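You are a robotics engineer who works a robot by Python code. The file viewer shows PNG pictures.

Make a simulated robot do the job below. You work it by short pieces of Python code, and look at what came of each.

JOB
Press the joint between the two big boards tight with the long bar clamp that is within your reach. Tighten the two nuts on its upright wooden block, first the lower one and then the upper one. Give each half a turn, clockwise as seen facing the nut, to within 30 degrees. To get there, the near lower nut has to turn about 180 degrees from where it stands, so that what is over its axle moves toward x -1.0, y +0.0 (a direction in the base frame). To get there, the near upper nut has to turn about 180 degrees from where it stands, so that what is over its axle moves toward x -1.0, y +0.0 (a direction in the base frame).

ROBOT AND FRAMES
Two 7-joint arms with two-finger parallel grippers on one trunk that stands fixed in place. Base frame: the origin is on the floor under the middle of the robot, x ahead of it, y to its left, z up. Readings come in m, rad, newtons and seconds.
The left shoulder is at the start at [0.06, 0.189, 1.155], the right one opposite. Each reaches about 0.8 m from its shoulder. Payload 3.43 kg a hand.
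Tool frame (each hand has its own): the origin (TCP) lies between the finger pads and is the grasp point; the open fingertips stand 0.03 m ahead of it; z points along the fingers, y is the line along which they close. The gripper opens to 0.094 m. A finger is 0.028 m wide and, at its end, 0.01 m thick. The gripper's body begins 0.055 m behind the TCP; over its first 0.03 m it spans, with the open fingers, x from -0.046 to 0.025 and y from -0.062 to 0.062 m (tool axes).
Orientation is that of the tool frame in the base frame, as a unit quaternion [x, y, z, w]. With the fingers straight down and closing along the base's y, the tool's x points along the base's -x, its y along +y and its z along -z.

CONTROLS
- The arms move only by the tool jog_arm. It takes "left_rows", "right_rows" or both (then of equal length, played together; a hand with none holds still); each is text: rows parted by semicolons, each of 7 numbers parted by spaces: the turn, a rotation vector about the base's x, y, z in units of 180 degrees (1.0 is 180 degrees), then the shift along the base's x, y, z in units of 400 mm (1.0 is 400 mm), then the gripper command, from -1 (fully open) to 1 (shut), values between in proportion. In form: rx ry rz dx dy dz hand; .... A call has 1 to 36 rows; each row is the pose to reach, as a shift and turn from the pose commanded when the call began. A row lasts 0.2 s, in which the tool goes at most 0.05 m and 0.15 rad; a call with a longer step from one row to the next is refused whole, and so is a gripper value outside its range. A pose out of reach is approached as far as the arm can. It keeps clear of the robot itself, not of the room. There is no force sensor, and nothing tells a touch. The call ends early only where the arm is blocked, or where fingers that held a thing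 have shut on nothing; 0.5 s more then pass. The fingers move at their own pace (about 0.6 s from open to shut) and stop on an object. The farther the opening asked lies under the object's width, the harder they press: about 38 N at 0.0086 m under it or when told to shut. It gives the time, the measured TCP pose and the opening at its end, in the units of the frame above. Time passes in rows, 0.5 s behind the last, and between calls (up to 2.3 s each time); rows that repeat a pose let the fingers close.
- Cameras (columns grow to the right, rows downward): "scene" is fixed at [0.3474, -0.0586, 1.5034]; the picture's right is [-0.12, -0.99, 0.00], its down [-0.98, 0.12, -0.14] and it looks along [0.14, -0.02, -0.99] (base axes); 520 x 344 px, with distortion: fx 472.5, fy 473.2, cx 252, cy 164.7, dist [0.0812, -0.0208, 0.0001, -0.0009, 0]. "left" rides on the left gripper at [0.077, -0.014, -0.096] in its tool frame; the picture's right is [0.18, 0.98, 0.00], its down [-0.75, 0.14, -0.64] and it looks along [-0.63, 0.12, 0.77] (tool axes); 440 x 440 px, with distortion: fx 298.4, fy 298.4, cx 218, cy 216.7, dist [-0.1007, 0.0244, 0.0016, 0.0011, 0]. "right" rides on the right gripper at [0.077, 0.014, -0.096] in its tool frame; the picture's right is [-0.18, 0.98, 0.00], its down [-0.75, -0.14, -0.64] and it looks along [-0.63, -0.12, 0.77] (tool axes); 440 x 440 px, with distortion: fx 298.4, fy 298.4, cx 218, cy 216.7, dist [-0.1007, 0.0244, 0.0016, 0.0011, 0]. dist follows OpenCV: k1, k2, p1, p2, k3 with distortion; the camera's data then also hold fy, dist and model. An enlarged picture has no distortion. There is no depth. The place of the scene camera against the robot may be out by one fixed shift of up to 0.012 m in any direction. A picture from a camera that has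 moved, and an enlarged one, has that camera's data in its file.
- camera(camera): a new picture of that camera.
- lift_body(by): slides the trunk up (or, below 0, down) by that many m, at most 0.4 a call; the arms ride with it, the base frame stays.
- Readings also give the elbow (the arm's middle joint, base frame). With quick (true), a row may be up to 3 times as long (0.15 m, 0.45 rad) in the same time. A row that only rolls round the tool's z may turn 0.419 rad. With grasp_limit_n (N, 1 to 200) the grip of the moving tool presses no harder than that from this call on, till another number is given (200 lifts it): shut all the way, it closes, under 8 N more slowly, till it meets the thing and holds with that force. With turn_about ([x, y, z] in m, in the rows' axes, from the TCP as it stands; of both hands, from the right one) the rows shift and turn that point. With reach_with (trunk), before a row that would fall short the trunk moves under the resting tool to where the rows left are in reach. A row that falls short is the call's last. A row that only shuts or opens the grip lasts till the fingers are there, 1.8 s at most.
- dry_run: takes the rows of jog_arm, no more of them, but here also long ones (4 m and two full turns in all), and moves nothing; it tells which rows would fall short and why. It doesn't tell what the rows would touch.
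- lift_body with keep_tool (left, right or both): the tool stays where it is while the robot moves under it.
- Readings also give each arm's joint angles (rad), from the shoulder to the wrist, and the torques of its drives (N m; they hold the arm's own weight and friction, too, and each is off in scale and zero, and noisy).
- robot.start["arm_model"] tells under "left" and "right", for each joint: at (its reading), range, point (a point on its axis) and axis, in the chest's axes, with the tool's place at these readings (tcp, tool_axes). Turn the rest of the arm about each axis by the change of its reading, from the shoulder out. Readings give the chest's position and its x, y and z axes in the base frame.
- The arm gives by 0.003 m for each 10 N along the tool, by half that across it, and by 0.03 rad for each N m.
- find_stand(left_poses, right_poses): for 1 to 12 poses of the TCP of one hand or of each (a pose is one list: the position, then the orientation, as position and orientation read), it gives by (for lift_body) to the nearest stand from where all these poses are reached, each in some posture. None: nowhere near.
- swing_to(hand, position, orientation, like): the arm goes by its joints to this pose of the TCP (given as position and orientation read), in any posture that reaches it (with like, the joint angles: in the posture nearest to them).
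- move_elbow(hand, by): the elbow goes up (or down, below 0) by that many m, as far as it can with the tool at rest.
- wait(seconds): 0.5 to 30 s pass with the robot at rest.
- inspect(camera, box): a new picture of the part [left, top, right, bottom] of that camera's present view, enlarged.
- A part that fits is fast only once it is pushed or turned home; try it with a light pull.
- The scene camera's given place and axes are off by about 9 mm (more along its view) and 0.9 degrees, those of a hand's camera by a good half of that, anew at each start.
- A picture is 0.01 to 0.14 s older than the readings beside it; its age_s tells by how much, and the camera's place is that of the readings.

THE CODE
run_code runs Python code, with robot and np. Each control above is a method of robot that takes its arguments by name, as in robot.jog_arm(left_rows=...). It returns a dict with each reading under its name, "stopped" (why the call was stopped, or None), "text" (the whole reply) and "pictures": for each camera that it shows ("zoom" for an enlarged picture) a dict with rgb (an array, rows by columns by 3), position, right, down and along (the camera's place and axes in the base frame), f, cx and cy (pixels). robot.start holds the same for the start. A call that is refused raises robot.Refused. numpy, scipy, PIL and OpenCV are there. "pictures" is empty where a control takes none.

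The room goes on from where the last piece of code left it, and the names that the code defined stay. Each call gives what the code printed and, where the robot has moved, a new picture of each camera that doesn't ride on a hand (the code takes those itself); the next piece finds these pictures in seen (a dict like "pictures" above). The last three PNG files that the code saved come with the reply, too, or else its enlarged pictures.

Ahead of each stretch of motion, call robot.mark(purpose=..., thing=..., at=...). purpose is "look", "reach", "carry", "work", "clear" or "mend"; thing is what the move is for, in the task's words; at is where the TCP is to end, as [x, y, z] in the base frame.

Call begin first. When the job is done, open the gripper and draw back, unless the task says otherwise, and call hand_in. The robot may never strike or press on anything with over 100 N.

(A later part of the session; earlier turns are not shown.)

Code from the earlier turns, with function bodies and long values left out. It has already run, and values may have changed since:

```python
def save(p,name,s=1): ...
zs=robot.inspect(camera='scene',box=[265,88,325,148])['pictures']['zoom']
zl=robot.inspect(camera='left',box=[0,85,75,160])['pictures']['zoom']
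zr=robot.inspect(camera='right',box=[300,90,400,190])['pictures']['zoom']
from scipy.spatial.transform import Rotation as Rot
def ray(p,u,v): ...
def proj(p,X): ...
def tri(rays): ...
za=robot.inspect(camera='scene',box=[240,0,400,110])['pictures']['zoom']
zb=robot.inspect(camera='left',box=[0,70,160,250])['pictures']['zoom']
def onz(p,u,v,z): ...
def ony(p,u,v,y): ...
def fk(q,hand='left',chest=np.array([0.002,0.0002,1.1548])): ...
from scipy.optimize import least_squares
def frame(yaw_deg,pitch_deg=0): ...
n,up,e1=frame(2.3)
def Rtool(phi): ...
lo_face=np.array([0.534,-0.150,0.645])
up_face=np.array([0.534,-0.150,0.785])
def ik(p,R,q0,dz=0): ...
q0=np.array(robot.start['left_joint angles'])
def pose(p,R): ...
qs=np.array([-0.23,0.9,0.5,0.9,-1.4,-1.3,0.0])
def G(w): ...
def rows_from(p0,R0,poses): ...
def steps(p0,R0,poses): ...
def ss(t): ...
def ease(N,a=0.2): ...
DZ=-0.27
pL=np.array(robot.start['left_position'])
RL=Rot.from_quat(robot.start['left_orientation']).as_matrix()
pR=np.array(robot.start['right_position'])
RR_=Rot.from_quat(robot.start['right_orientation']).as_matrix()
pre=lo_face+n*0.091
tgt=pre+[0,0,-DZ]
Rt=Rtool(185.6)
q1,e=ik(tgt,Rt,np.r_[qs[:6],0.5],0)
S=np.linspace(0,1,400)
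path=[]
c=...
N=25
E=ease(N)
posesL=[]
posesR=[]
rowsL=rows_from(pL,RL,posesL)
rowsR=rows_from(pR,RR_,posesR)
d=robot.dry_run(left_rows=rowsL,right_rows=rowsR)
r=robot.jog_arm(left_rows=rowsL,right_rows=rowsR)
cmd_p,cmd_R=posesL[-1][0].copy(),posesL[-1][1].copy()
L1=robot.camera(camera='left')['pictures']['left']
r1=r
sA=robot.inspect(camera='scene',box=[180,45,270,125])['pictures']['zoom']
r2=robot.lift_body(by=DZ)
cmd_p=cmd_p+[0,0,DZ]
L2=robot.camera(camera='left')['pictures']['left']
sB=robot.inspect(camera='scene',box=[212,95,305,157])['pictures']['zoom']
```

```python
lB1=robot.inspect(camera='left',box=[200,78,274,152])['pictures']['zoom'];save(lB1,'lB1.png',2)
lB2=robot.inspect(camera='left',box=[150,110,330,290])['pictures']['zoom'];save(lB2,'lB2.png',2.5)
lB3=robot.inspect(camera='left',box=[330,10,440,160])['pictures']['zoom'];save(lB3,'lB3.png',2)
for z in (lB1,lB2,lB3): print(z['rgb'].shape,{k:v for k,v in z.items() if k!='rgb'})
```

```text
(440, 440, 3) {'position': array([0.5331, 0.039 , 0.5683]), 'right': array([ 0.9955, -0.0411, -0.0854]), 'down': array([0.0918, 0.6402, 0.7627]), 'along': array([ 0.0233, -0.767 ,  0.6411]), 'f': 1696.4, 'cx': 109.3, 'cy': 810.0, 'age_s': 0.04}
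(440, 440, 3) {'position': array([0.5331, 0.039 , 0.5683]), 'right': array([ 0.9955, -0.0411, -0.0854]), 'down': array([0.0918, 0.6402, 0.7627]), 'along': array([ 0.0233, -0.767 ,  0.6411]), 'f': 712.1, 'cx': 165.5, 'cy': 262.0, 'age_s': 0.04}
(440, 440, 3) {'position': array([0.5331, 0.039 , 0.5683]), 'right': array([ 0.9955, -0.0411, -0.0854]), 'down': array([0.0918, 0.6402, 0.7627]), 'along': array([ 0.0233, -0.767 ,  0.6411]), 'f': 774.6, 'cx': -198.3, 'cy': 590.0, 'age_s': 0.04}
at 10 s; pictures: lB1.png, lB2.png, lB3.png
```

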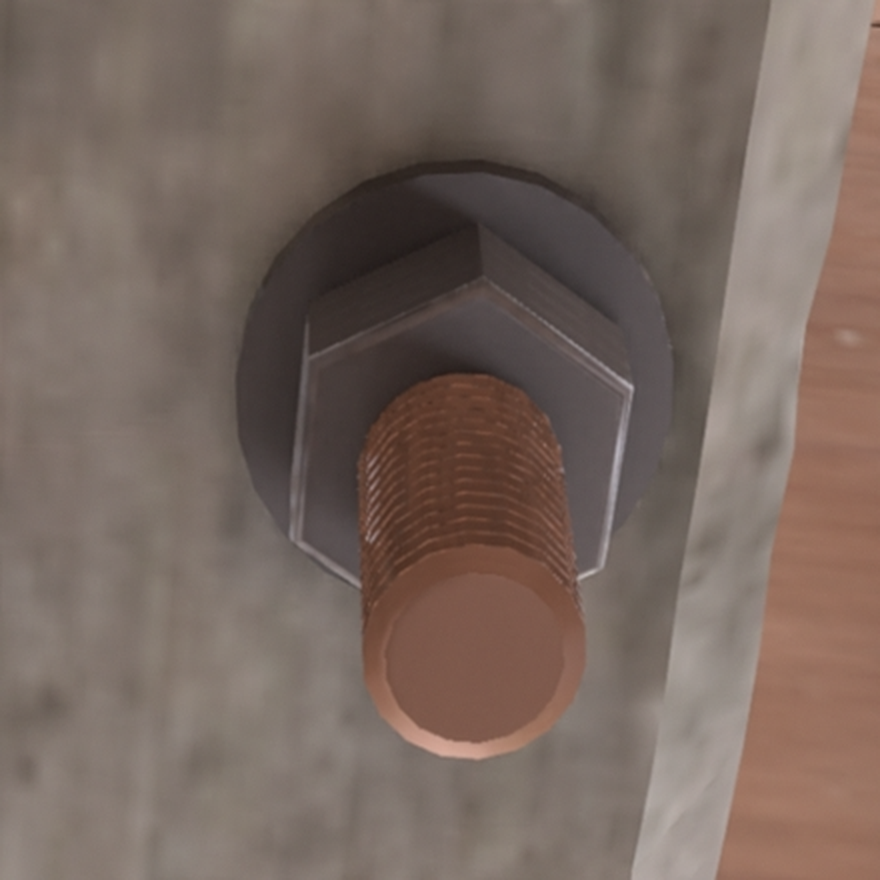

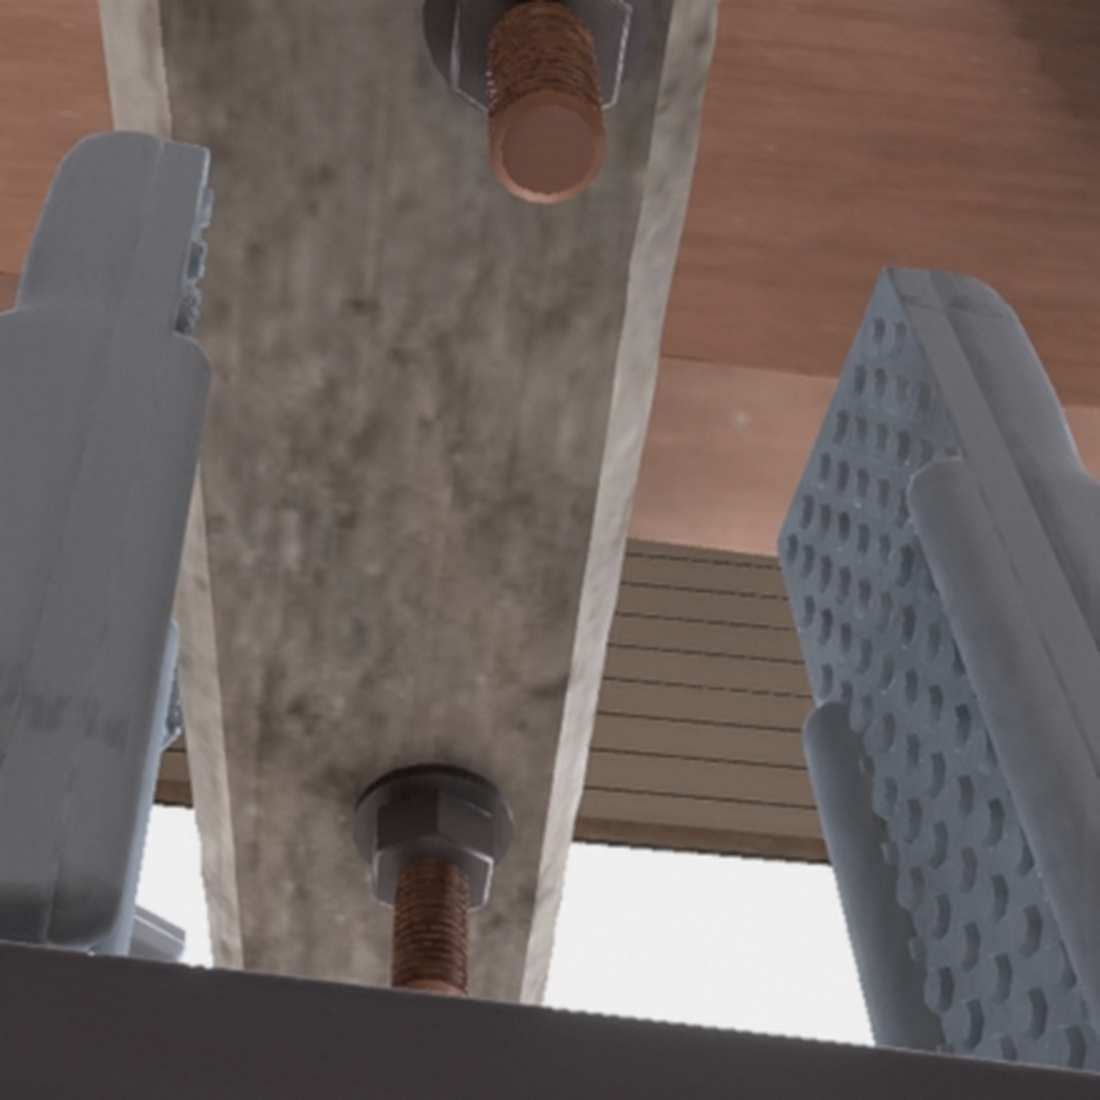

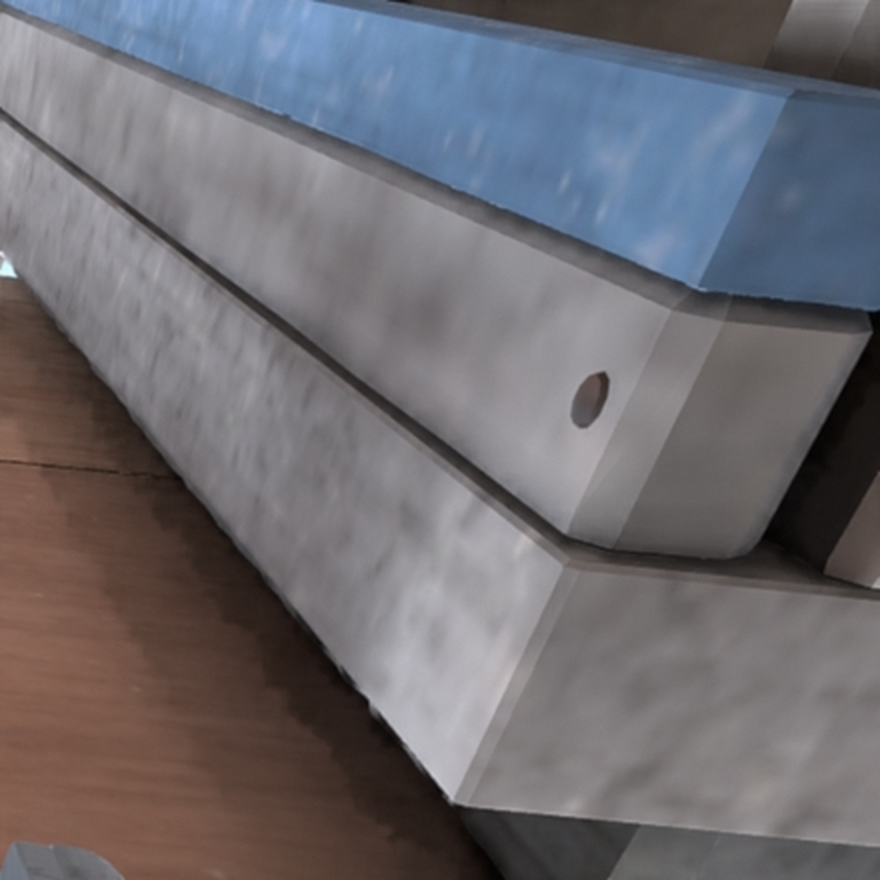

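```python
def tp(r,h='left'): return np.array(r[h+'_position']),Rot.from_quat(r[h+'_orientation']).as_matrix()
POSE={0:robot.start,1:r1,2:r2}
# obs: (cam, poseidx, pic, scale, point, u, v, sigma px in saved picture)
OB=[]
def add(cam,k,pic,sc,lst,sig=3):
    for name,u,v in lst: OB.append((cam,k,pic,sc,name,u,v,sig))
add('l',2,lB1,2,[(('lo','f',3),484,277),(('lo','f',4),634,388),(('lo','f',5),604,569),(('lo','f',1),290,540),(('lo','f',2),308,357),(('lo','b',3),479,224),(('lo','b',2),309,303),(('lo','b',4),624,329),(('lo','t'),475,657)])
add('l',0,zl,2,[(('lo','f',0),331,494),(('lo','f',1),331,408),(('lo','f',2),368,379),(('lo','f',5),364,541),(('lo','b',0),247,481),(('lo','b',1),253,396),(('lo','b',2),293,365),(('lo','t'),569,499)])
add('s',0,zs,2,[(('lo','t'),278,443),(('lo','f',0),448,427),(('lo','b',0),508,423),(('up','t'),337,213),(('up','f',0),540,179),(('up','b',0),610,175)])
add('l',2,lB2,2.5,[(('up','f',3),437,836),(('up','f',4),494,860),(('up','f',5),485,903),(('up','f',1),375,893),(('up','f',2),375,853),(('up','b',3),438,787),(('F',1,1),888,267),(('F',-1,1),779,545),(('F',1,-1),209,149)])
add('s',2,sB,2,[(('F',-1,1),415,232),(('F',1,1),415,256),(('F',-1,-1),434,551)])
add('s',1,sA,2,[(('F',-1,1),738,159),(('F',1,1),739,204),(('F',-1,-1),760,514)])
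add('l',0,zb,2,[(('up','t'),19,535),(('P',0),147,552),(('P',1),115,648)])
add('s',0,za,2,[(('P',0),473,378),(('P',1),437,320)])
add('l',2,lB3,2,[(('P',0),590,399),(('P',1),455,802)])
add('r',0,zr,2,[(('lo','t'),356,260),(('up','t'),705,654)],5)
def build():
    P={'s':(np.zeros(6),[.007,.007,.012,.012,.012,.012]),'l':(np.zeros(6),[.004,.004,.005,.007,.007,.007]),'r':(np.zeros(6),[.004,.004,.005,.007,.007,.007]),
     'lo':(np.r_[lo_face,5.6],[1,1,1,30]),'up':(np.r_[up_face,-1.5],[1,1,1,30]),'yaw':(np.array([2.3]),[0.5]),
     'geo':(np.array([.011,.0100,.027]),[.002,.003,.005]),'fin':(np.array([.013,0.0005,.03]),[.002,.001,.0007]),
     'P0':(np.array([.66,-.213,.622]),[1,1,1]),'P1':(np.array([.66,-.195,.678]),[1,1,1])}
    for k in POSE: P[f'n{k}']=(np.zeros(6),[.0007]*3+[.002]*3)
    return P
def solve(verbose=True):
    P=build();keys=list(P);x0=np.concatenate([P[k][0] for k in keys]);sg=np.concatenate([P[k][1] for k in keys])
    def un(x):
        o={};i=0
        for k in keys: m=len(P[k][0]);o[k]=x[i:i+m];i+=m
        return o
    def res(y):
        V=un(x0+y*sg);n_,u_,e_=frame(V['yaw'][0]);out=[]
        for cam,k,pic,sc,nm,u,v,sig in OB:
            p,R=tp(POSE[k]);dn=V[f'n{k}'];dR=Rot.from_rotvec(dn[3:]).as_matrix()
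            if nm[0]=='F': X=p+dn[:3]+dR@R@np.array([nm[1]*V['fin'][0],nm[2]*(POSE[k]['left_width']/2+V['fin'][1]),V['fin'][2]])
            elif nm[0]=='P': X=V[f'P{nm[1]}']
            else:
                c=V[nm[0]]
                if nm[1]=='t': X=c[:3]+n_*V['geo'][2]
                else:
                    a=np.radians(c[3]+60*nm[2]);X=c[:3]+V['geo'][0]*(u_*np.cos(a)+e_*np.sin(a))-(n_*V['geo'][1] if nm[1]=='b' else 0)
            C=np.column_stack([pic['right'],pic['down'],pic['along']]);o=np.array(pic['position'])
            if cam=='l': C=dR@C;o=p+dn[:3]+dR@(o-p)
            o=o+C@V[cam][:3];C=C@Rot.from_rotvec(V[cam][3:]).as_matrix()
            c=C.T@(X-o)
            out+= [((pic['cx']+pic['f']*c[0]/c[2]+.5)*sc-.5-u)/sig,((pic['cy']+pic['f']*c[1]/c[2]+.5)*sc-.5-v)/sig]
        return np.r_[out,y]
    s=least_squares(res,np.zeros(len(x0)),x_scale='jac')
    V=un(x0+s.x*sg);SD=un(np.sqrt(np.diag(np.linalg.inv(s.jac.T@s.jac)))*sg)
    if verbose:
        for k in keys: print(k,V[k],'+-',SD[k])
        rr=s.fun[:2*len(OB)].reshape(-1,2);print('rms',np.sqrt((rr**2).mean()),[(OB[i][0],OB[i][1],OB[i][4],rr[i].round(1)) for i in range(len(OB)) if abs(rr[i]).max()>1.3])
    return V
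V=solve()
print('cmd',cmd_p,'read',tp(r2)[0],'rot err',Rot.from_matrix(tp(r2)[1]@cmd_R.T).as_rotvec())
```

```text
s [ 0.0055  0.002  -0.0078  0.0056  0.0079 -0.0223] +- [0.0022 0.0024 0.0051 0.0028 0.0028 0.0037]
l [-0.0088  0.002   0.0026 -0.0032 -0.0047  0.0005] +- [0.0005 0.0007 0.0012 0.0031 0.003  0.0024]
r [ 0.0024 -0.0029 -0.0006  0.0029  0.0052  0.0011] +- [0.0028 0.0022 0.0036 0.005  0.0055 0.0062]
lo [ 0.537  -0.1598  0.6489  0.1663] +- [0.0006 0.001  0.0008 0.3834]
up [ 0.5371 -0.1601  0.7871 -0.9006] +- [0.0006 0.0009 0.001  1.1415]
yaw [1.5269] +- [0.2538]
geo [0.011  0.0097 0.0263] +- [0.0001 0.0002 0.0003]
fin [0.0138 0.001  0.0302] +- [0.0002 0.0002 0.0006]
P0 [ 0.6681 -0.2243  0.6215] +- [0.0011 0.0016 0.0011]
P1 [ 0.6656 -0.2051  0.6791] +- [0.0011 0.0014 0.001 ]
n0 [-0.0002  0.0001 -0.      0.0005  0.0007 -0.0011] +- [0.0006 0.0007 0.0007 0.0019 0.0019 0.0019]
n1 [-0.0004 -0.0003 -0.0002 -0.0001  0.     -0.0001] +- [0.0006 0.0006 0.0007 0.002  0.002  0.002 ]
n2 [ 0.0007  0.0001  0.0002 -0.0008  0.001  -0.0002] +- [0.0006 0.0006 0.0007 0.0019 0.0019 0.0019]
rms 0.6387586711477989 [('l', 0, ('lo', 'f', 0), array([-2. , -0.3])), ('l', 0, ('lo', 'f', 2), array([1.5, 0. ])), ('s', 0, ('lo', 't'), array([0. , 1.4])), ('s', 0, ('lo', 'f', 0), array([-0.4, -2. ])), ('s', 0, ('lo', 'b', 0), array([-0.2, -2.1])), ('l', 2, ('up', 'f', 3), array([ 0.2, -1.4])), ('l', 2, ('up', 'f', 1), array([-0.7,  1.6]))]
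cmd [ 0.5377 -0.0591  0.645 ] read [ 0.5347 -0.0578  0.6468] rot err [-0.002  -0.0002  0.    ]
at 10 s; pictures: none, as the robot has not moved
```

```python
n,up,e1=frame(1.4)
def est(k):
    p,R=tp(POSE[k]);dn=V[f'n{k}'];return p+dn[:3],Rot.from_rotvec(dn[3:]).as_matrix()@R
def line(p0,R0,w0,p1,R1,w1,N,a=0.3):
    rv=Rot.from_matrix(R1@R0.T).as_rotvec()
    return [(p0+(p1-p0)*s,Rot.from_rotvec(rv*s).as_matrix()@R0,G(w0+(w1-w0)*s)) for s in ease(N,a)]
p0,R0_=est(2)
goal=V['lo'][:3]+n*0.0245
poses=line(p0,R0_,0.05,goal,Rtool(180.2),0.032,7,0.4)
robot.mark(purpose='reach',thing='near lower nut',at=[float(x) for x in goal])
r3=robot.jog_arm(left_rows=rows_from(p0,R0_,poses));print(r3['text'])
lC=robot.inspect(camera='left',box=[180,120,290,250])['pictures']['zoom'];save(lC,'lC.png',2)
sC=robot.inspect(camera='scene',box=[235,97,322,155])['pictures']['zoom'];save(sC,'sC.png',2)
```

```text
time: 11.8
left_position: [0.5383, -0.136, 0.647]
left_orientation: [0.509, 0.493, -0.503, 0.494]
left_width: 0.0329
left_joint angles: [-0.243, 1.414, 0.363, 0.714, -1.398, -1.435, 0.63]
left_joint torques: [-0.86, -16.16, -8.84, -3.95, 0.81, -0.95, -0.06]
left_elbow: [0.3555, 0.1135, 0.8442]
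right_position: [0.4549, -0.3033, 0.9323]
right_orientation: [0.0, 0.954, 0.0, 0.3]
right_width: 0.094
right_joint angles: [0.387, -0.3, 0.628, 1.649, 0.375, 0.625, -0.63]
right_joint torques: [-0.68, -6.15, -8.36, -5.79, 0.15, -0.5, 0.05]
right_elbow: [0.093, -0.202, 1.1761]
left joints allow a turn about the tool's z of: [3.84, -2.443]
trunk travel left (down, up): [-0.457, 0.533]
chest position: [0.0012, -0.0008, 0.8852]
chest axes: [[1.0, 0.0, -0.0017], [0.0, 1.0, 0.0007], [0.0017, -0.0007, 1.0]]
at 12 s; pictures: scene, lC.png, sC.png
```

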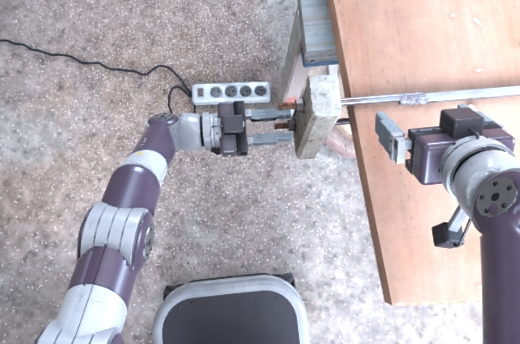

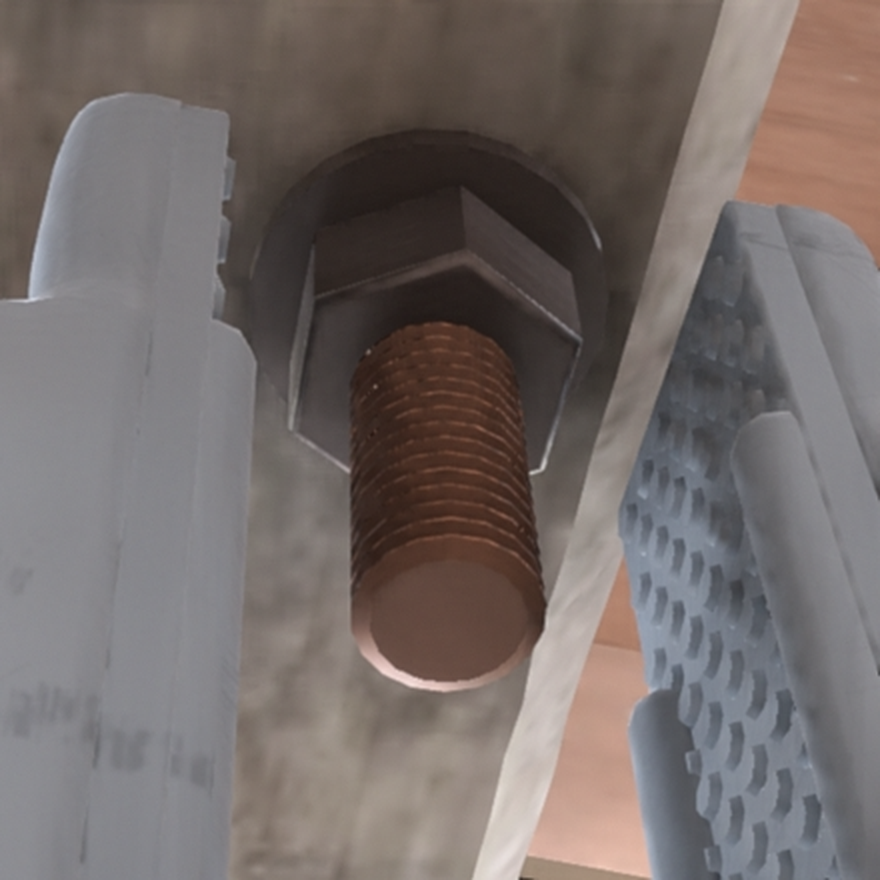

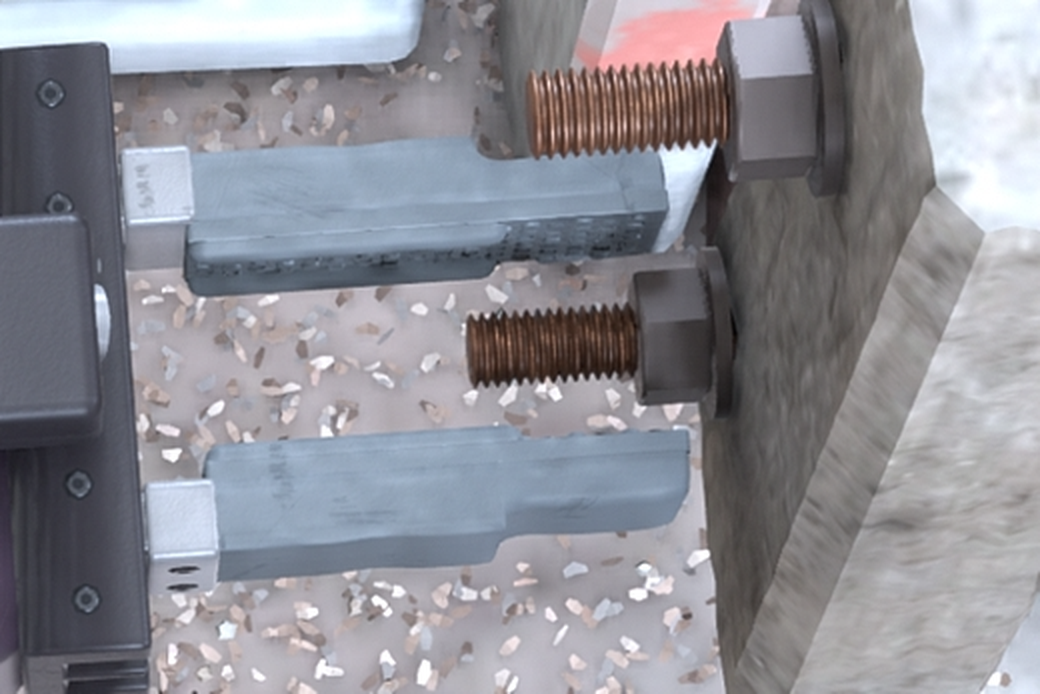

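```python
POSE[3]=r3
add('l',3,lC,2,[(('lo','f',3),467,250),(('lo','f',4),583,342),(('lo','f',5),545,471),(('lo','f',1),288,428),(('lo','f',2),314,296),(('lo','b',3),461,185),(('lo','b',2),316,229),(('lo','b',4),572,273),(('lo','t'),450,619),(('F',1,1),726,201),(('F',-1,1),618,520),(('F',1,-1),229,113)])
add('s',3,sC,2,[(('F',-1,1),667,210),(('F',1,1),654,251),(('F',-1,-1),689,430),(('lo','t'),466,351),(('lo','f',0),646,322),(('lo','b',0),706,319)])
OB[:]=[o for o in OB if not(o[0]=='s' and o[1]==0 and o[4] in(('lo','f',0),('lo','b',0)))]
V=solve()
p,R=est(3);print('nut face in tool',R.T@(V['lo'][:3]-p),p, 'axis in tool',R.T@frame(V['yaw'][0])[0])
```

```text
s [ 0.0051  0.0015 -0.0106  0.0044  0.0087 -0.0207] +- [0.002  0.0022 0.0042 0.0025 0.0025 0.0035]
l [-0.0076  0.0021  0.0026 -0.0018 -0.0077 -0.0016] +- [0.0004 0.0006 0.001  0.0029 0.0027 0.0022]
r [ 0.0023 -0.0031 -0.0005  0.0021  0.0043  0.0003] +- [0.0028 0.0021 0.0036 0.005  0.0055 0.0062]
lo [ 0.5371 -0.1607  0.6487  0.087 ] +- [0.0005 0.0008 0.0005 0.3165]
up [ 0.5371 -0.1607  0.7869 -0.5851] +- [0.0005 0.0007 0.0009 1.1277]
yaw [1.4467] +- [0.2223]
geo [0.011  0.0097 0.0266] +- [0.0001 0.0002 0.0002]
fin [0.0138 0.001  0.0303] +- [0.0002 0.0002 0.0006]
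P0 [ 0.6682 -0.2253  0.6212] +- [0.0009 0.0013 0.0009]
P1 [ 0.6657 -0.2061  0.6788] +- [0.0009 0.0011 0.0008]
n0 [-0.0001  0.0001 -0.0001  0.0007  0.0004 -0.0009] +- [0.0006 0.0007 0.0007 0.0019 0.0018 0.0018]
n1 [-0.0002 -0.0004 -0.0001 -0.0001 -0.     -0.0002] +- [0.0006 0.0006 0.0007 0.002  0.002  0.002 ]
n2 [ 0.0003 -0.0001  0.0001 -0.0008  0.0005  0.0001] +- [0.0005 0.0005 0.0005 0.0019 0.0018 0.0018]
n3 [ 0.0001  0.0003  0.0001  0.0001  0.0003 -0.0004] +- [0.0005 0.0005 0.0005 0.0019 0.002  0.0019]
rms 0.8227855791012583 [('l', 0, ('lo', 'f', 0), array([-2.1, -0.2])), ('l', 0, ('lo', 'f', 2), array([1.4, 0.1])), ('l', 2, ('up', 'f', 3), array([ 0.2, -1.5])), ('l', 2, ('up', 'f', 1), array([-0.9,  1.5])), ('l', 2, ('F', 1, 1), array([-3.6,  0.5])), ('l', 2, ('F', -1, 1), array([-3.1,  0.6])), ('l', 2, ('F', 1, -1), array([-2.7,  0.8])), ('l', 3, ('F', 1, 1), array([ 2.9, -0.8])), ('l', 3, ('F', -1, 1), array([ 2.3, -1.2])), ('l', 3, ('F', 1, -1), array([ 2.1, -0.4]))]
nut face in tool [-0.0017 -0.0006  0.0251] [ 0.5384 -0.1357  0.6471] axis in tool [ 0.0051 -0.0002 -1.    ]
at 12 s; pictures: none, as the robot has not moved
```

```python
p0,R0_=est(3)
goal=p0+R0_@np.array([-0.0017,-0.0003,0.003])
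poses=[(p0+(goal-p0)*0.6,R0_,G(0.028)),(goal,R0_,G(0.023)),(goal,R0_,1.0),(goal,R0_,1.0)]
robot.mark(purpose='reach',thing='near lower nut',at=[float(x) for x in goal])
r4=robot.jog_arm(left_rows=rows_from(p0,R0_,poses[:3]))
def brief(r): print(r['stopped'],*[f"{k}: {r[k]}" for k in r if k.startswith('left') or k in('time','chest position')],sep='\n')
brief(r4)
def shots(tag,box):
    a=robot.inspect(camera='left',box=[180,120,290,250])['pictures']['zoom'];save(a,f'l{tag}.png',2)
    b=robot.inspect(camera='scene',box=box)['pictures']['zoom'];save(b,f's{tag}.png',2);return a,b
lD,sD=shots('D',[235,97,322,155])
```

```text
None
time: 13.1
left_position: [0.5363, -0.1399, 0.6489]
left_orientation: [0.507, 0.494, -0.504, 0.495]
left_width: 0.0181
left_joint angles: [-0.25, 1.41, 0.363, 0.717, -1.389, -1.433, 0.632]
left_joint torques: [0.11, -16.46, -8.53, -3.35, 0.36, -1.27, -0.02]
left_elbow: [0.3549, 0.1136, 0.8437]
left joints allow a turn about the tool's z of: [3.84, -2.443]
chest position: [0.0014, -0.001, 0.8852]
at 13 s; pictures: scene, lD.png, sD.png
```

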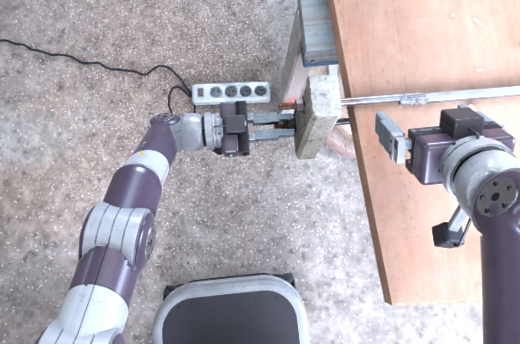

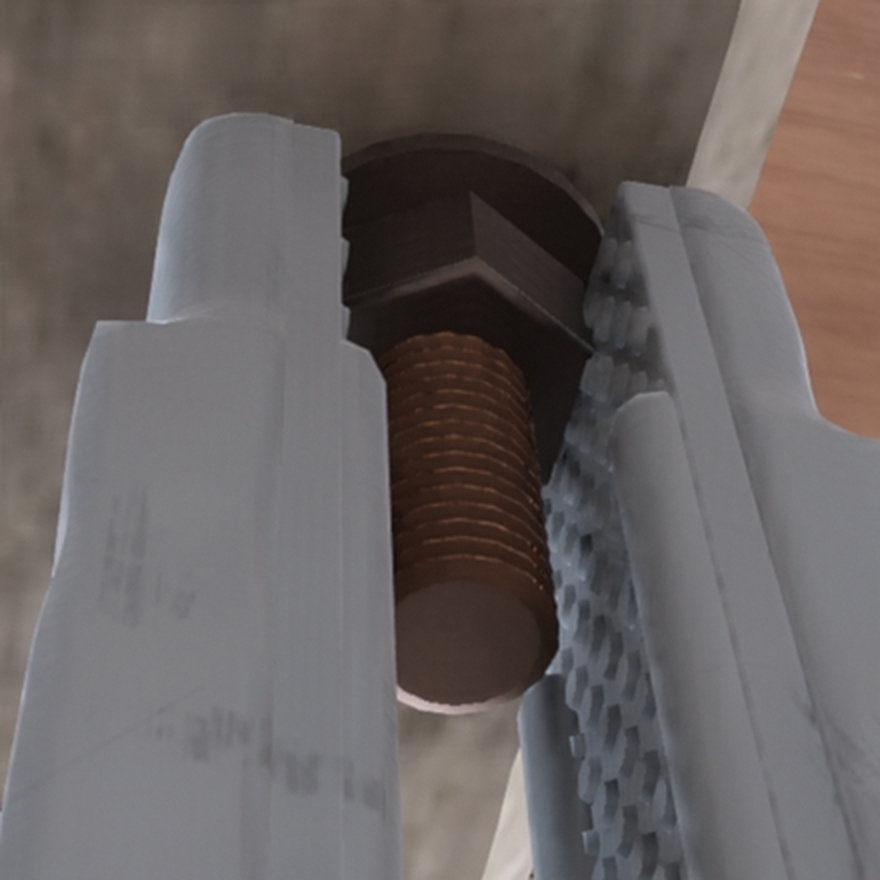

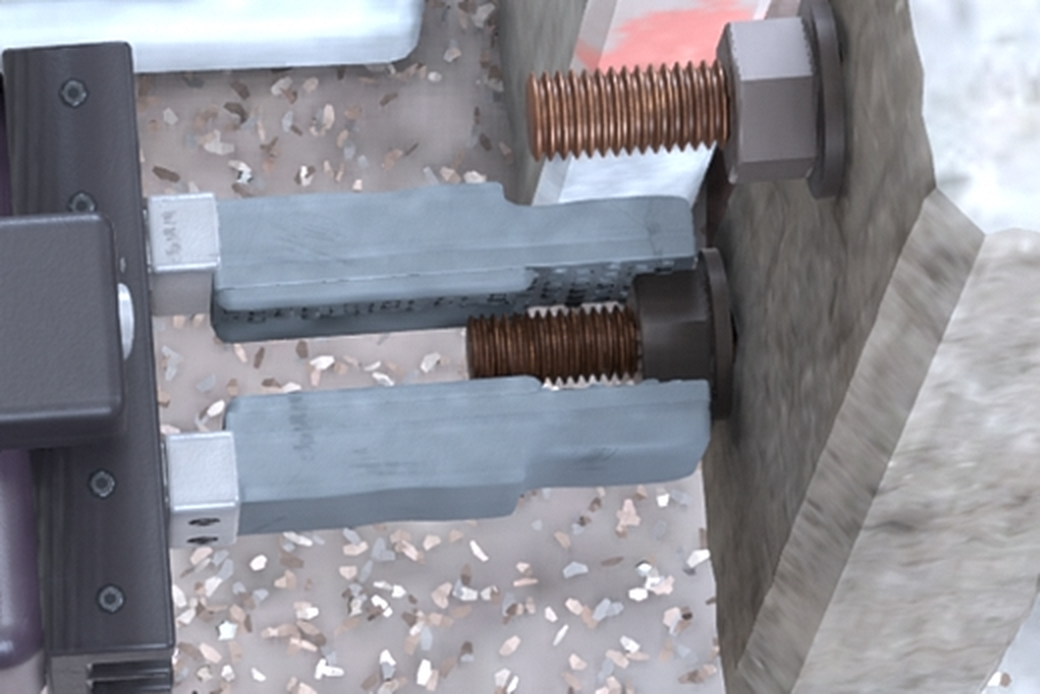

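```python
print(tp(r3)[1][:,2],tp(r4)[1][:,2],-n)
def roll_rows(deg,N,g=1.0):
    return '; '.join(' '.join(f'{x:.6f}' for x in (*(-n*deg/180*s),0,0,0,g)) for s in ease(N,0.2))
print(robot.dry_run(left_rows=roll_rows(182,18))['text'])
robot.mark(purpose='work',thing='near lower nut',at=[float(x) for x in goal])
r5=robot.jog_arm(left_rows=roll_rows(90,8));brief(r5)
def phi(r):
    x=tp(r)[1][:,0];return np.degrees(np.arctan2(x@e1,x@up))%360
print(phi(r4),phi(r5))
lE,sE=shots('E',[235,97,322,155])
```

```text
[-0.025  -0.9997 -0.0051] [-0.022  -0.9998 -0.002 ] [-0.0244 -0.9997 -0.    ]
every row is in reach
None
time: 15.0
left_position: [0.5367, -0.1403, 0.6493]
left_orientation: [0.709, -0.011, -0.006, 0.706]
left_width: 0.0181
left_joint angles: [-0.251, 1.358, 0.578, 0.476, -1.401, -1.419, -0.862]
left_joint torques: [0.5, -16.6, -7.96, -3.72, 0.61, -0.88, 0.0]
left_elbow: [0.3435, 0.114, 0.8295]
left joints allow a turn about the tool's z of: [2.269, -4.014]
chest position: [0.0013, -0.001, 0.8852]
180.22760910780886 270.40193681963495
at 15 s; pictures: scene, lE.png, sE.png
```

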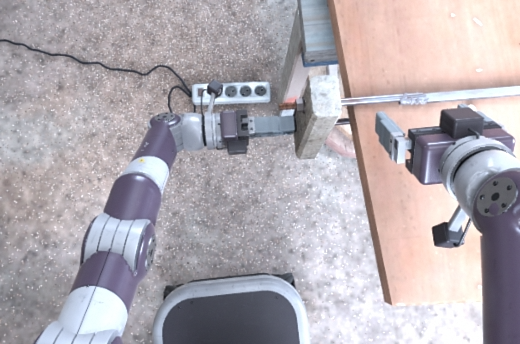

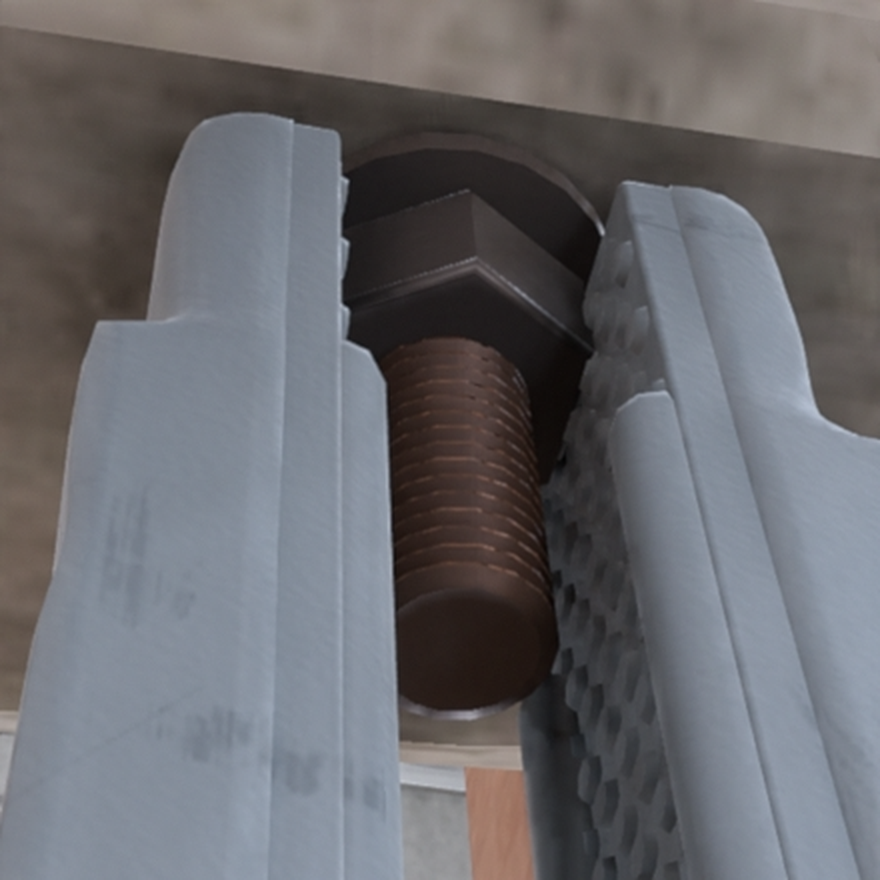

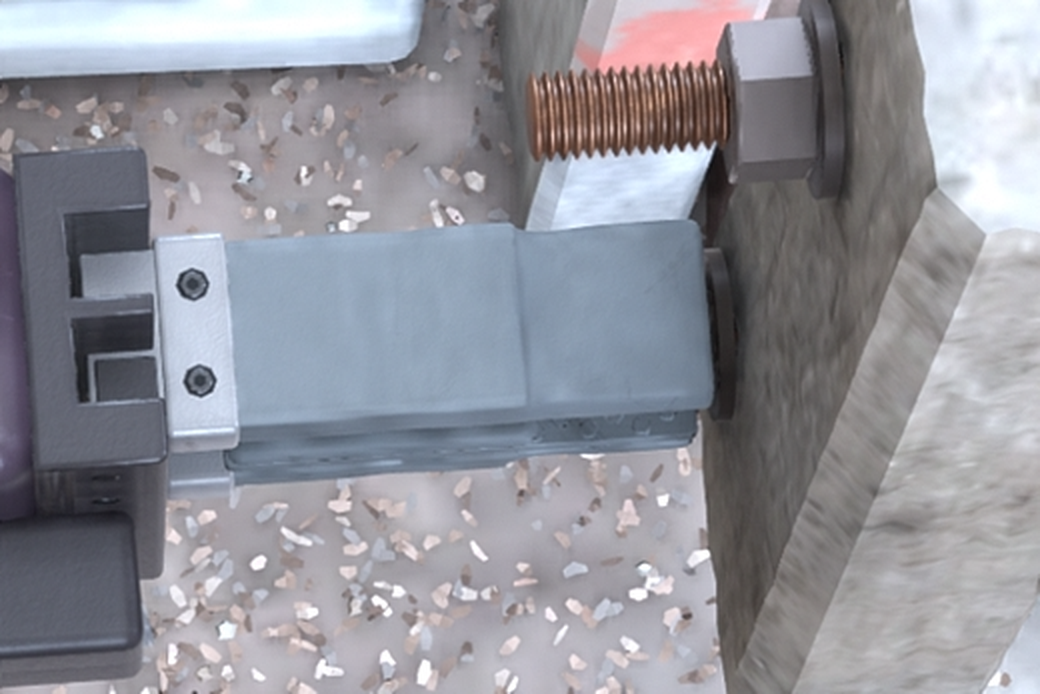

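```python
robot.mark(purpose='work',thing='near lower nut',at=[float(x) for x in goal])
r6=robot.jog_arm(left_rows=roll_rows(90,8));brief(r6)
print(phi(r6))
lF,sF=shots('F',[235,97,322,155])
```

```text
None
time: 16.9
left_position: [0.5373, -0.1405, 0.6495]
left_orientation: [-0.495, 0.505, -0.497, -0.503]
left_width: 0.0181
left_joint angles: [-0.251, 1.342, 0.717, 0.29, -1.403, -1.405, -2.37]
left_joint torques: [1.31, -16.04, -7.7, -4.04, 0.52, -0.8, -0.02]
left_elbow: [0.3313, 0.1201, 0.8179]
left joints allow a turn about the tool's z of: [0.698, -5.585]
chest position: [0.0006, -0.0009, 0.8839]
0.22914452964622264
at 17 s; pictures: scene, lF.png, sF.png
```

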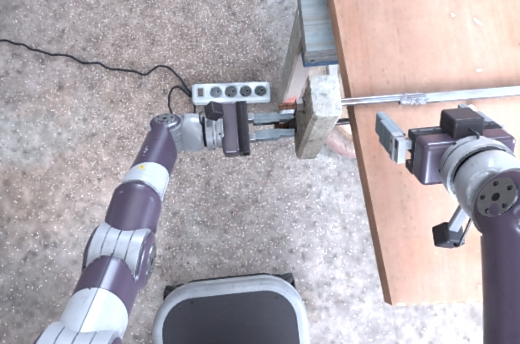

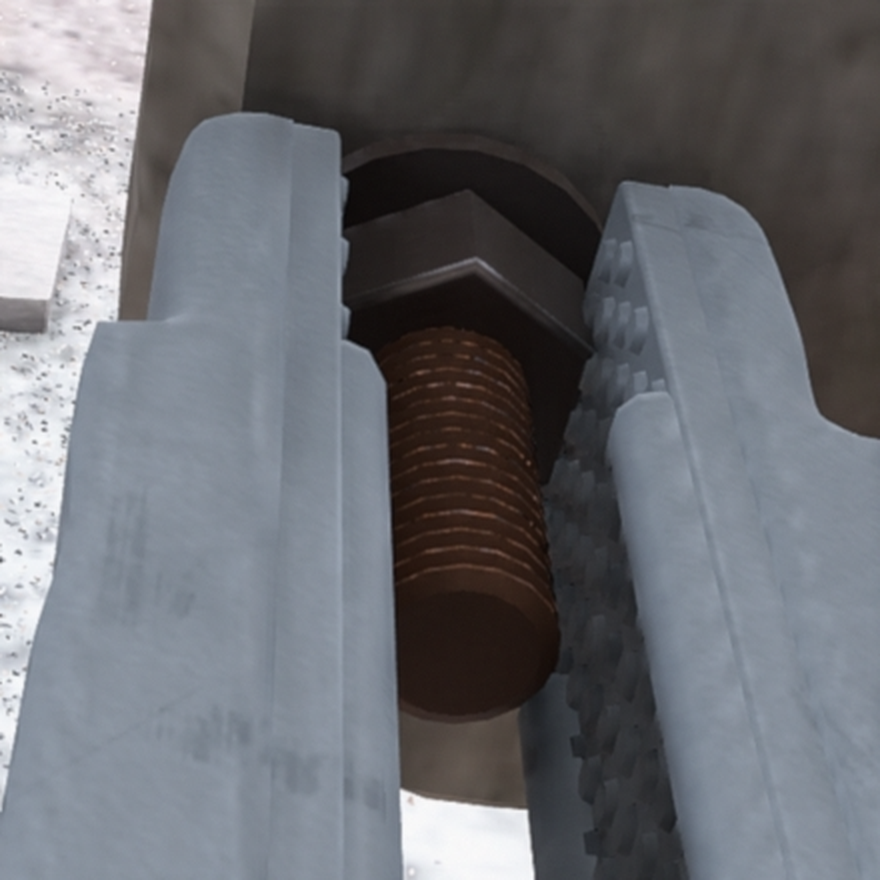

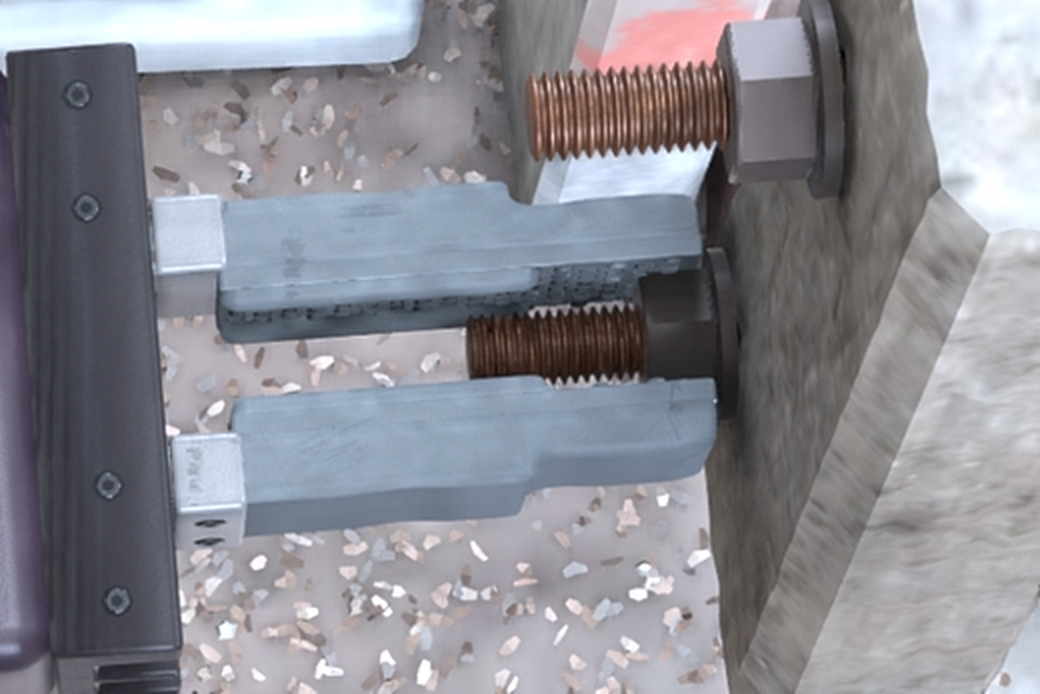

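```python
rise=V['up'][:3]-V['lo'][:3];print(rise)
N=28;rollE=np.r_[0,ease(25,0.12),1,1];rows=[np.r_[np.zeros(6),G(0.034)]]
for i in range(1,N+1):
    t=i/N;d=0.054*ss(min(t,1-t)/0.25);sh=n*d+rise*ss((t-0.17)/0.66)
    rows.append(np.r_[n*(180.2/180)*rollE[i-1],sh/0.4,G(0.034)])
rows=np.array(rows);print(np.linalg.norm(np.diff(rows[:,:3],axis=0),axis=1).max()*np.pi,np.linalg.norm(np.diff(rows[:,3:6],axis=0),axis=1).max()*.4)
txt='; '.join(' '.join(f'{x:.6f}' for x in r_) for r_ in rows)
d=robot.dry_run(left_rows=txt)['text'];print(d)
goalU=goal+rise
if d.startswith('every row'):
    robot.mark(purpose='reach',thing='near upper nut',at=[float(x) for x in goalU])
    r7=robot.jog_arm(left_rows=txt);brief(r7);print(phi(r7))
    lG,sG=shots('G',[235,80,322,138])
```

```text
[-0.     -0.      0.1382]
0.13774590220491773 0.011492711370262415
every row is in reach
None
time: 23.2
left_position: [0.5372, -0.1399, 0.7878]
left_orientation: [0.506, 0.494, -0.506, 0.494]
left_width: 0.0339
left_joint angles: [-0.25, 0.969, 0.419, 1.038, -1.401, -1.426, 0.7]
left_joint torques: [-0.2, -17.07, -9.38, -3.89, 0.81, -0.9, -0.03]
left_elbow: [0.3421, 0.1138, 0.9709]
left joints allow a turn about the tool's z of: [4.014, -2.269]
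chest position: [0.0018, -0.0006, 0.8853]
180.0
at 23 s; pictures: scene, lG.png, sG.png
```

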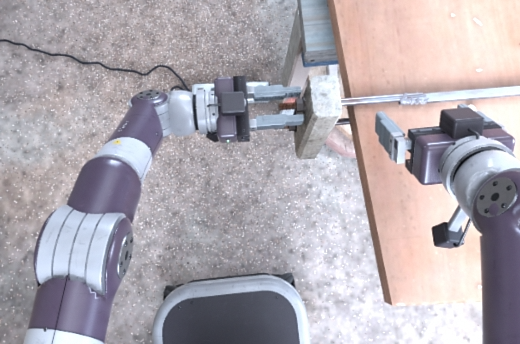

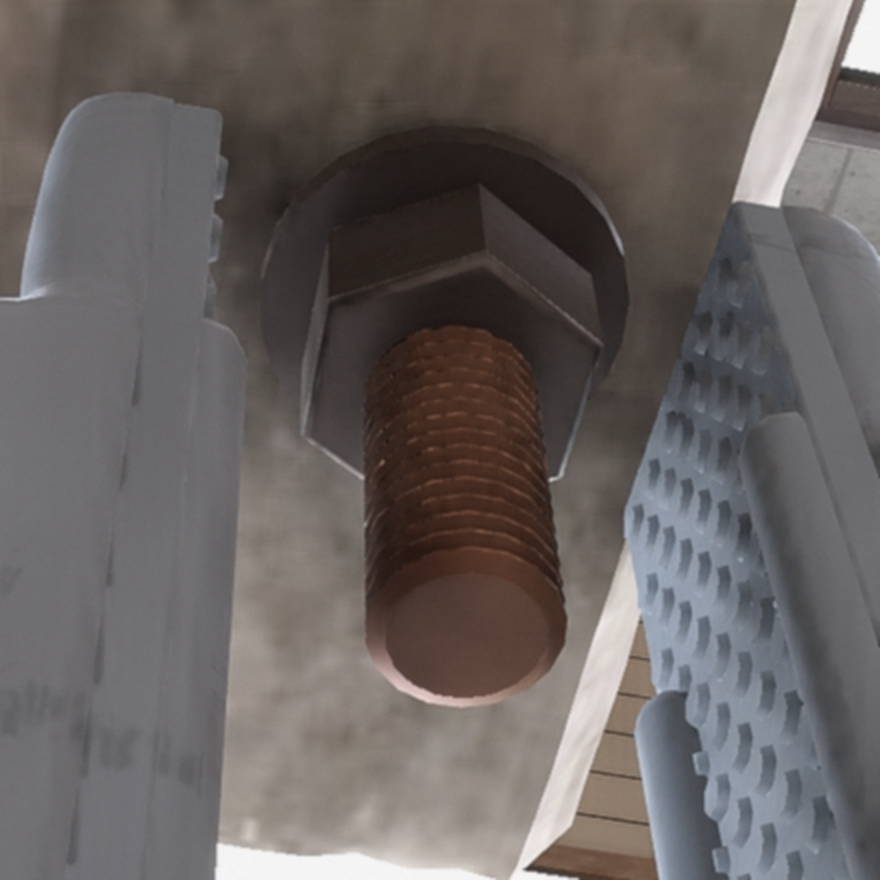

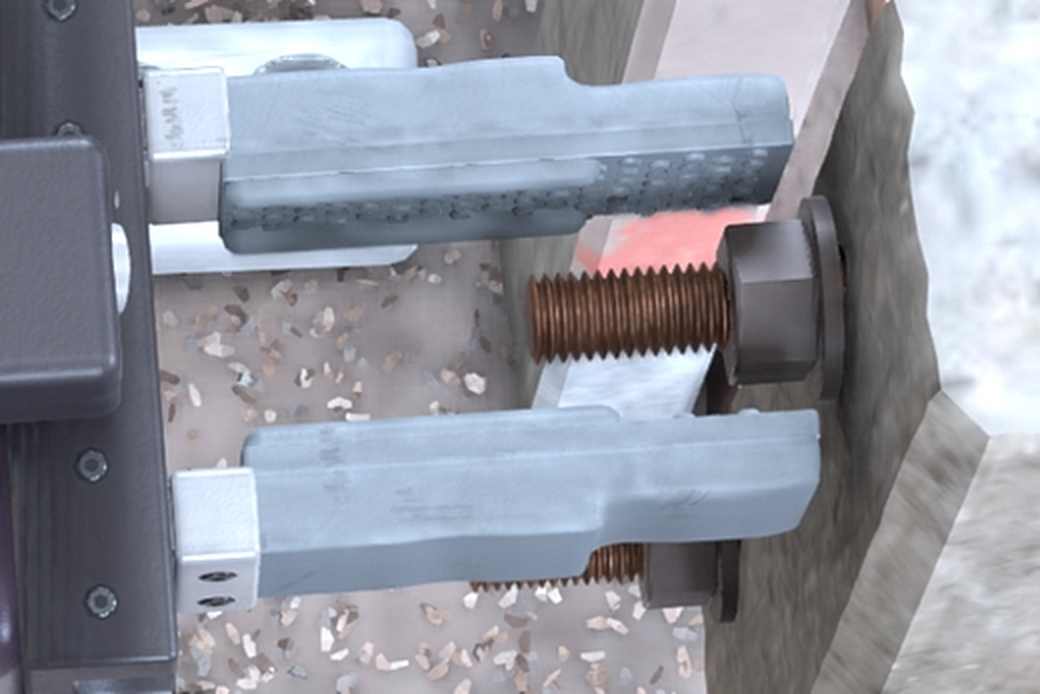

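```python
sh=np.array([0.0005,0,-0.0004]);goalU=goalU+sh
robot.mark(purpose='reach',thing='near upper nut',at=[float(x) for x in goalU])
s_=' '.join(f'{x:.6f}' for x in sh/0.4)
r8=robot.jog_arm(left_rows=f"0 0 0 {s_} {G(0.024):.4f}; 0 0 0 {s_} 1");brief(r8);print(phi(r8))
lH,sH=shots('H',[235,80,322,138])
```

```text
None
time: 24.2
left_position: [0.5375, -0.1389, 0.7873]
left_orientation: [-0.507, -0.493, 0.508, -0.492]
left_width: 0.0181
left_joint angles: [-0.248, 0.972, 0.415, 1.035, -1.403, -1.426, 0.707]
left_joint torques: [-0.32, -15.8, -9.59, -4.5, 0.72, -0.74, 0.02]
left_elbow: [0.3441, 0.1154, 0.9691]
left joints allow a turn about the tool's z of: [4.014, -2.269]
chest position: [0.0018, -0.0005, 0.8853]
179.88542646912643
at 24 s; pictures: scene, lH.png, sH.png
```

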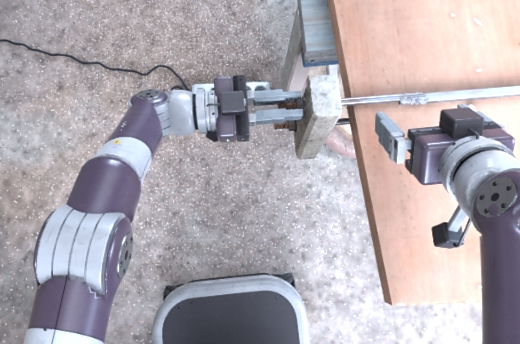

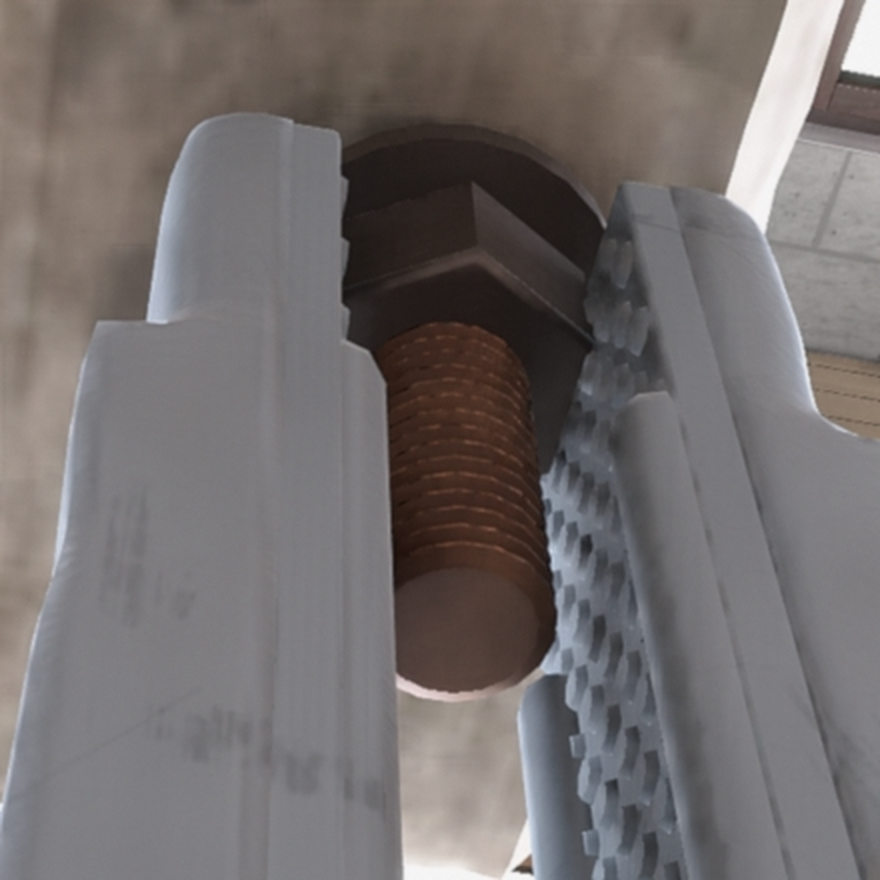

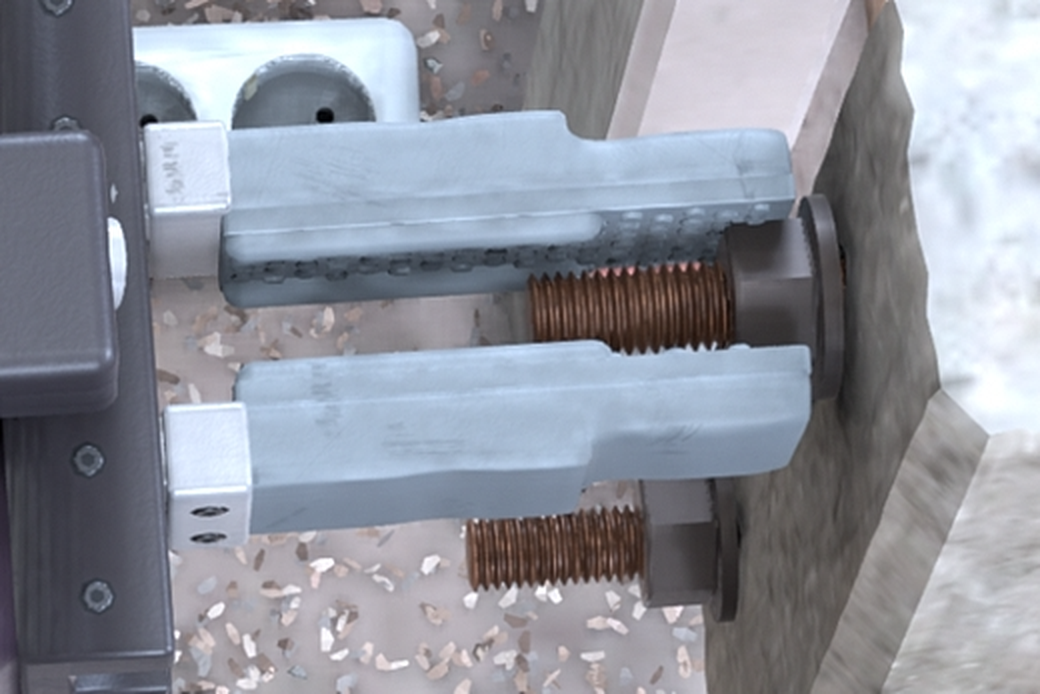

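```python
txt=roll_rows(180,16);d=robot.dry_run(left_rows=txt)['text'];print(d)
if d.startswith('every row'):
    robot.mark(purpose='work',thing='near upper nut',at=[float(x) for x in goalU])
    r9=robot.jog_arm(left_rows=txt);brief(r9);print(phi(r9))
    lI,sI=shots('I',[235,80,322,138])
```

```text
every row is in reach
None
time: 27.8
left_position: [0.5375, -0.1394, 0.7878]
left_orientation: [-0.496, 0.504, -0.496, -0.504]
left_width: 0.0181
left_joint angles: [-0.251, 0.82, 0.855, 0.621, -1.414, -1.398, -2.313]
left_joint torques: [0.61, -14.94, -9.48, -4.5, 0.74, -0.79, -0.09]
left_elbow: [0.3242, 0.1216, 0.9426]
left joints allow a turn about the tool's z of: [0.873, -5.411]
chest position: [0.0017, -0.0008, 0.8853]
0.0
at 28 s; pictures: scene, lI.png, sI.png
```

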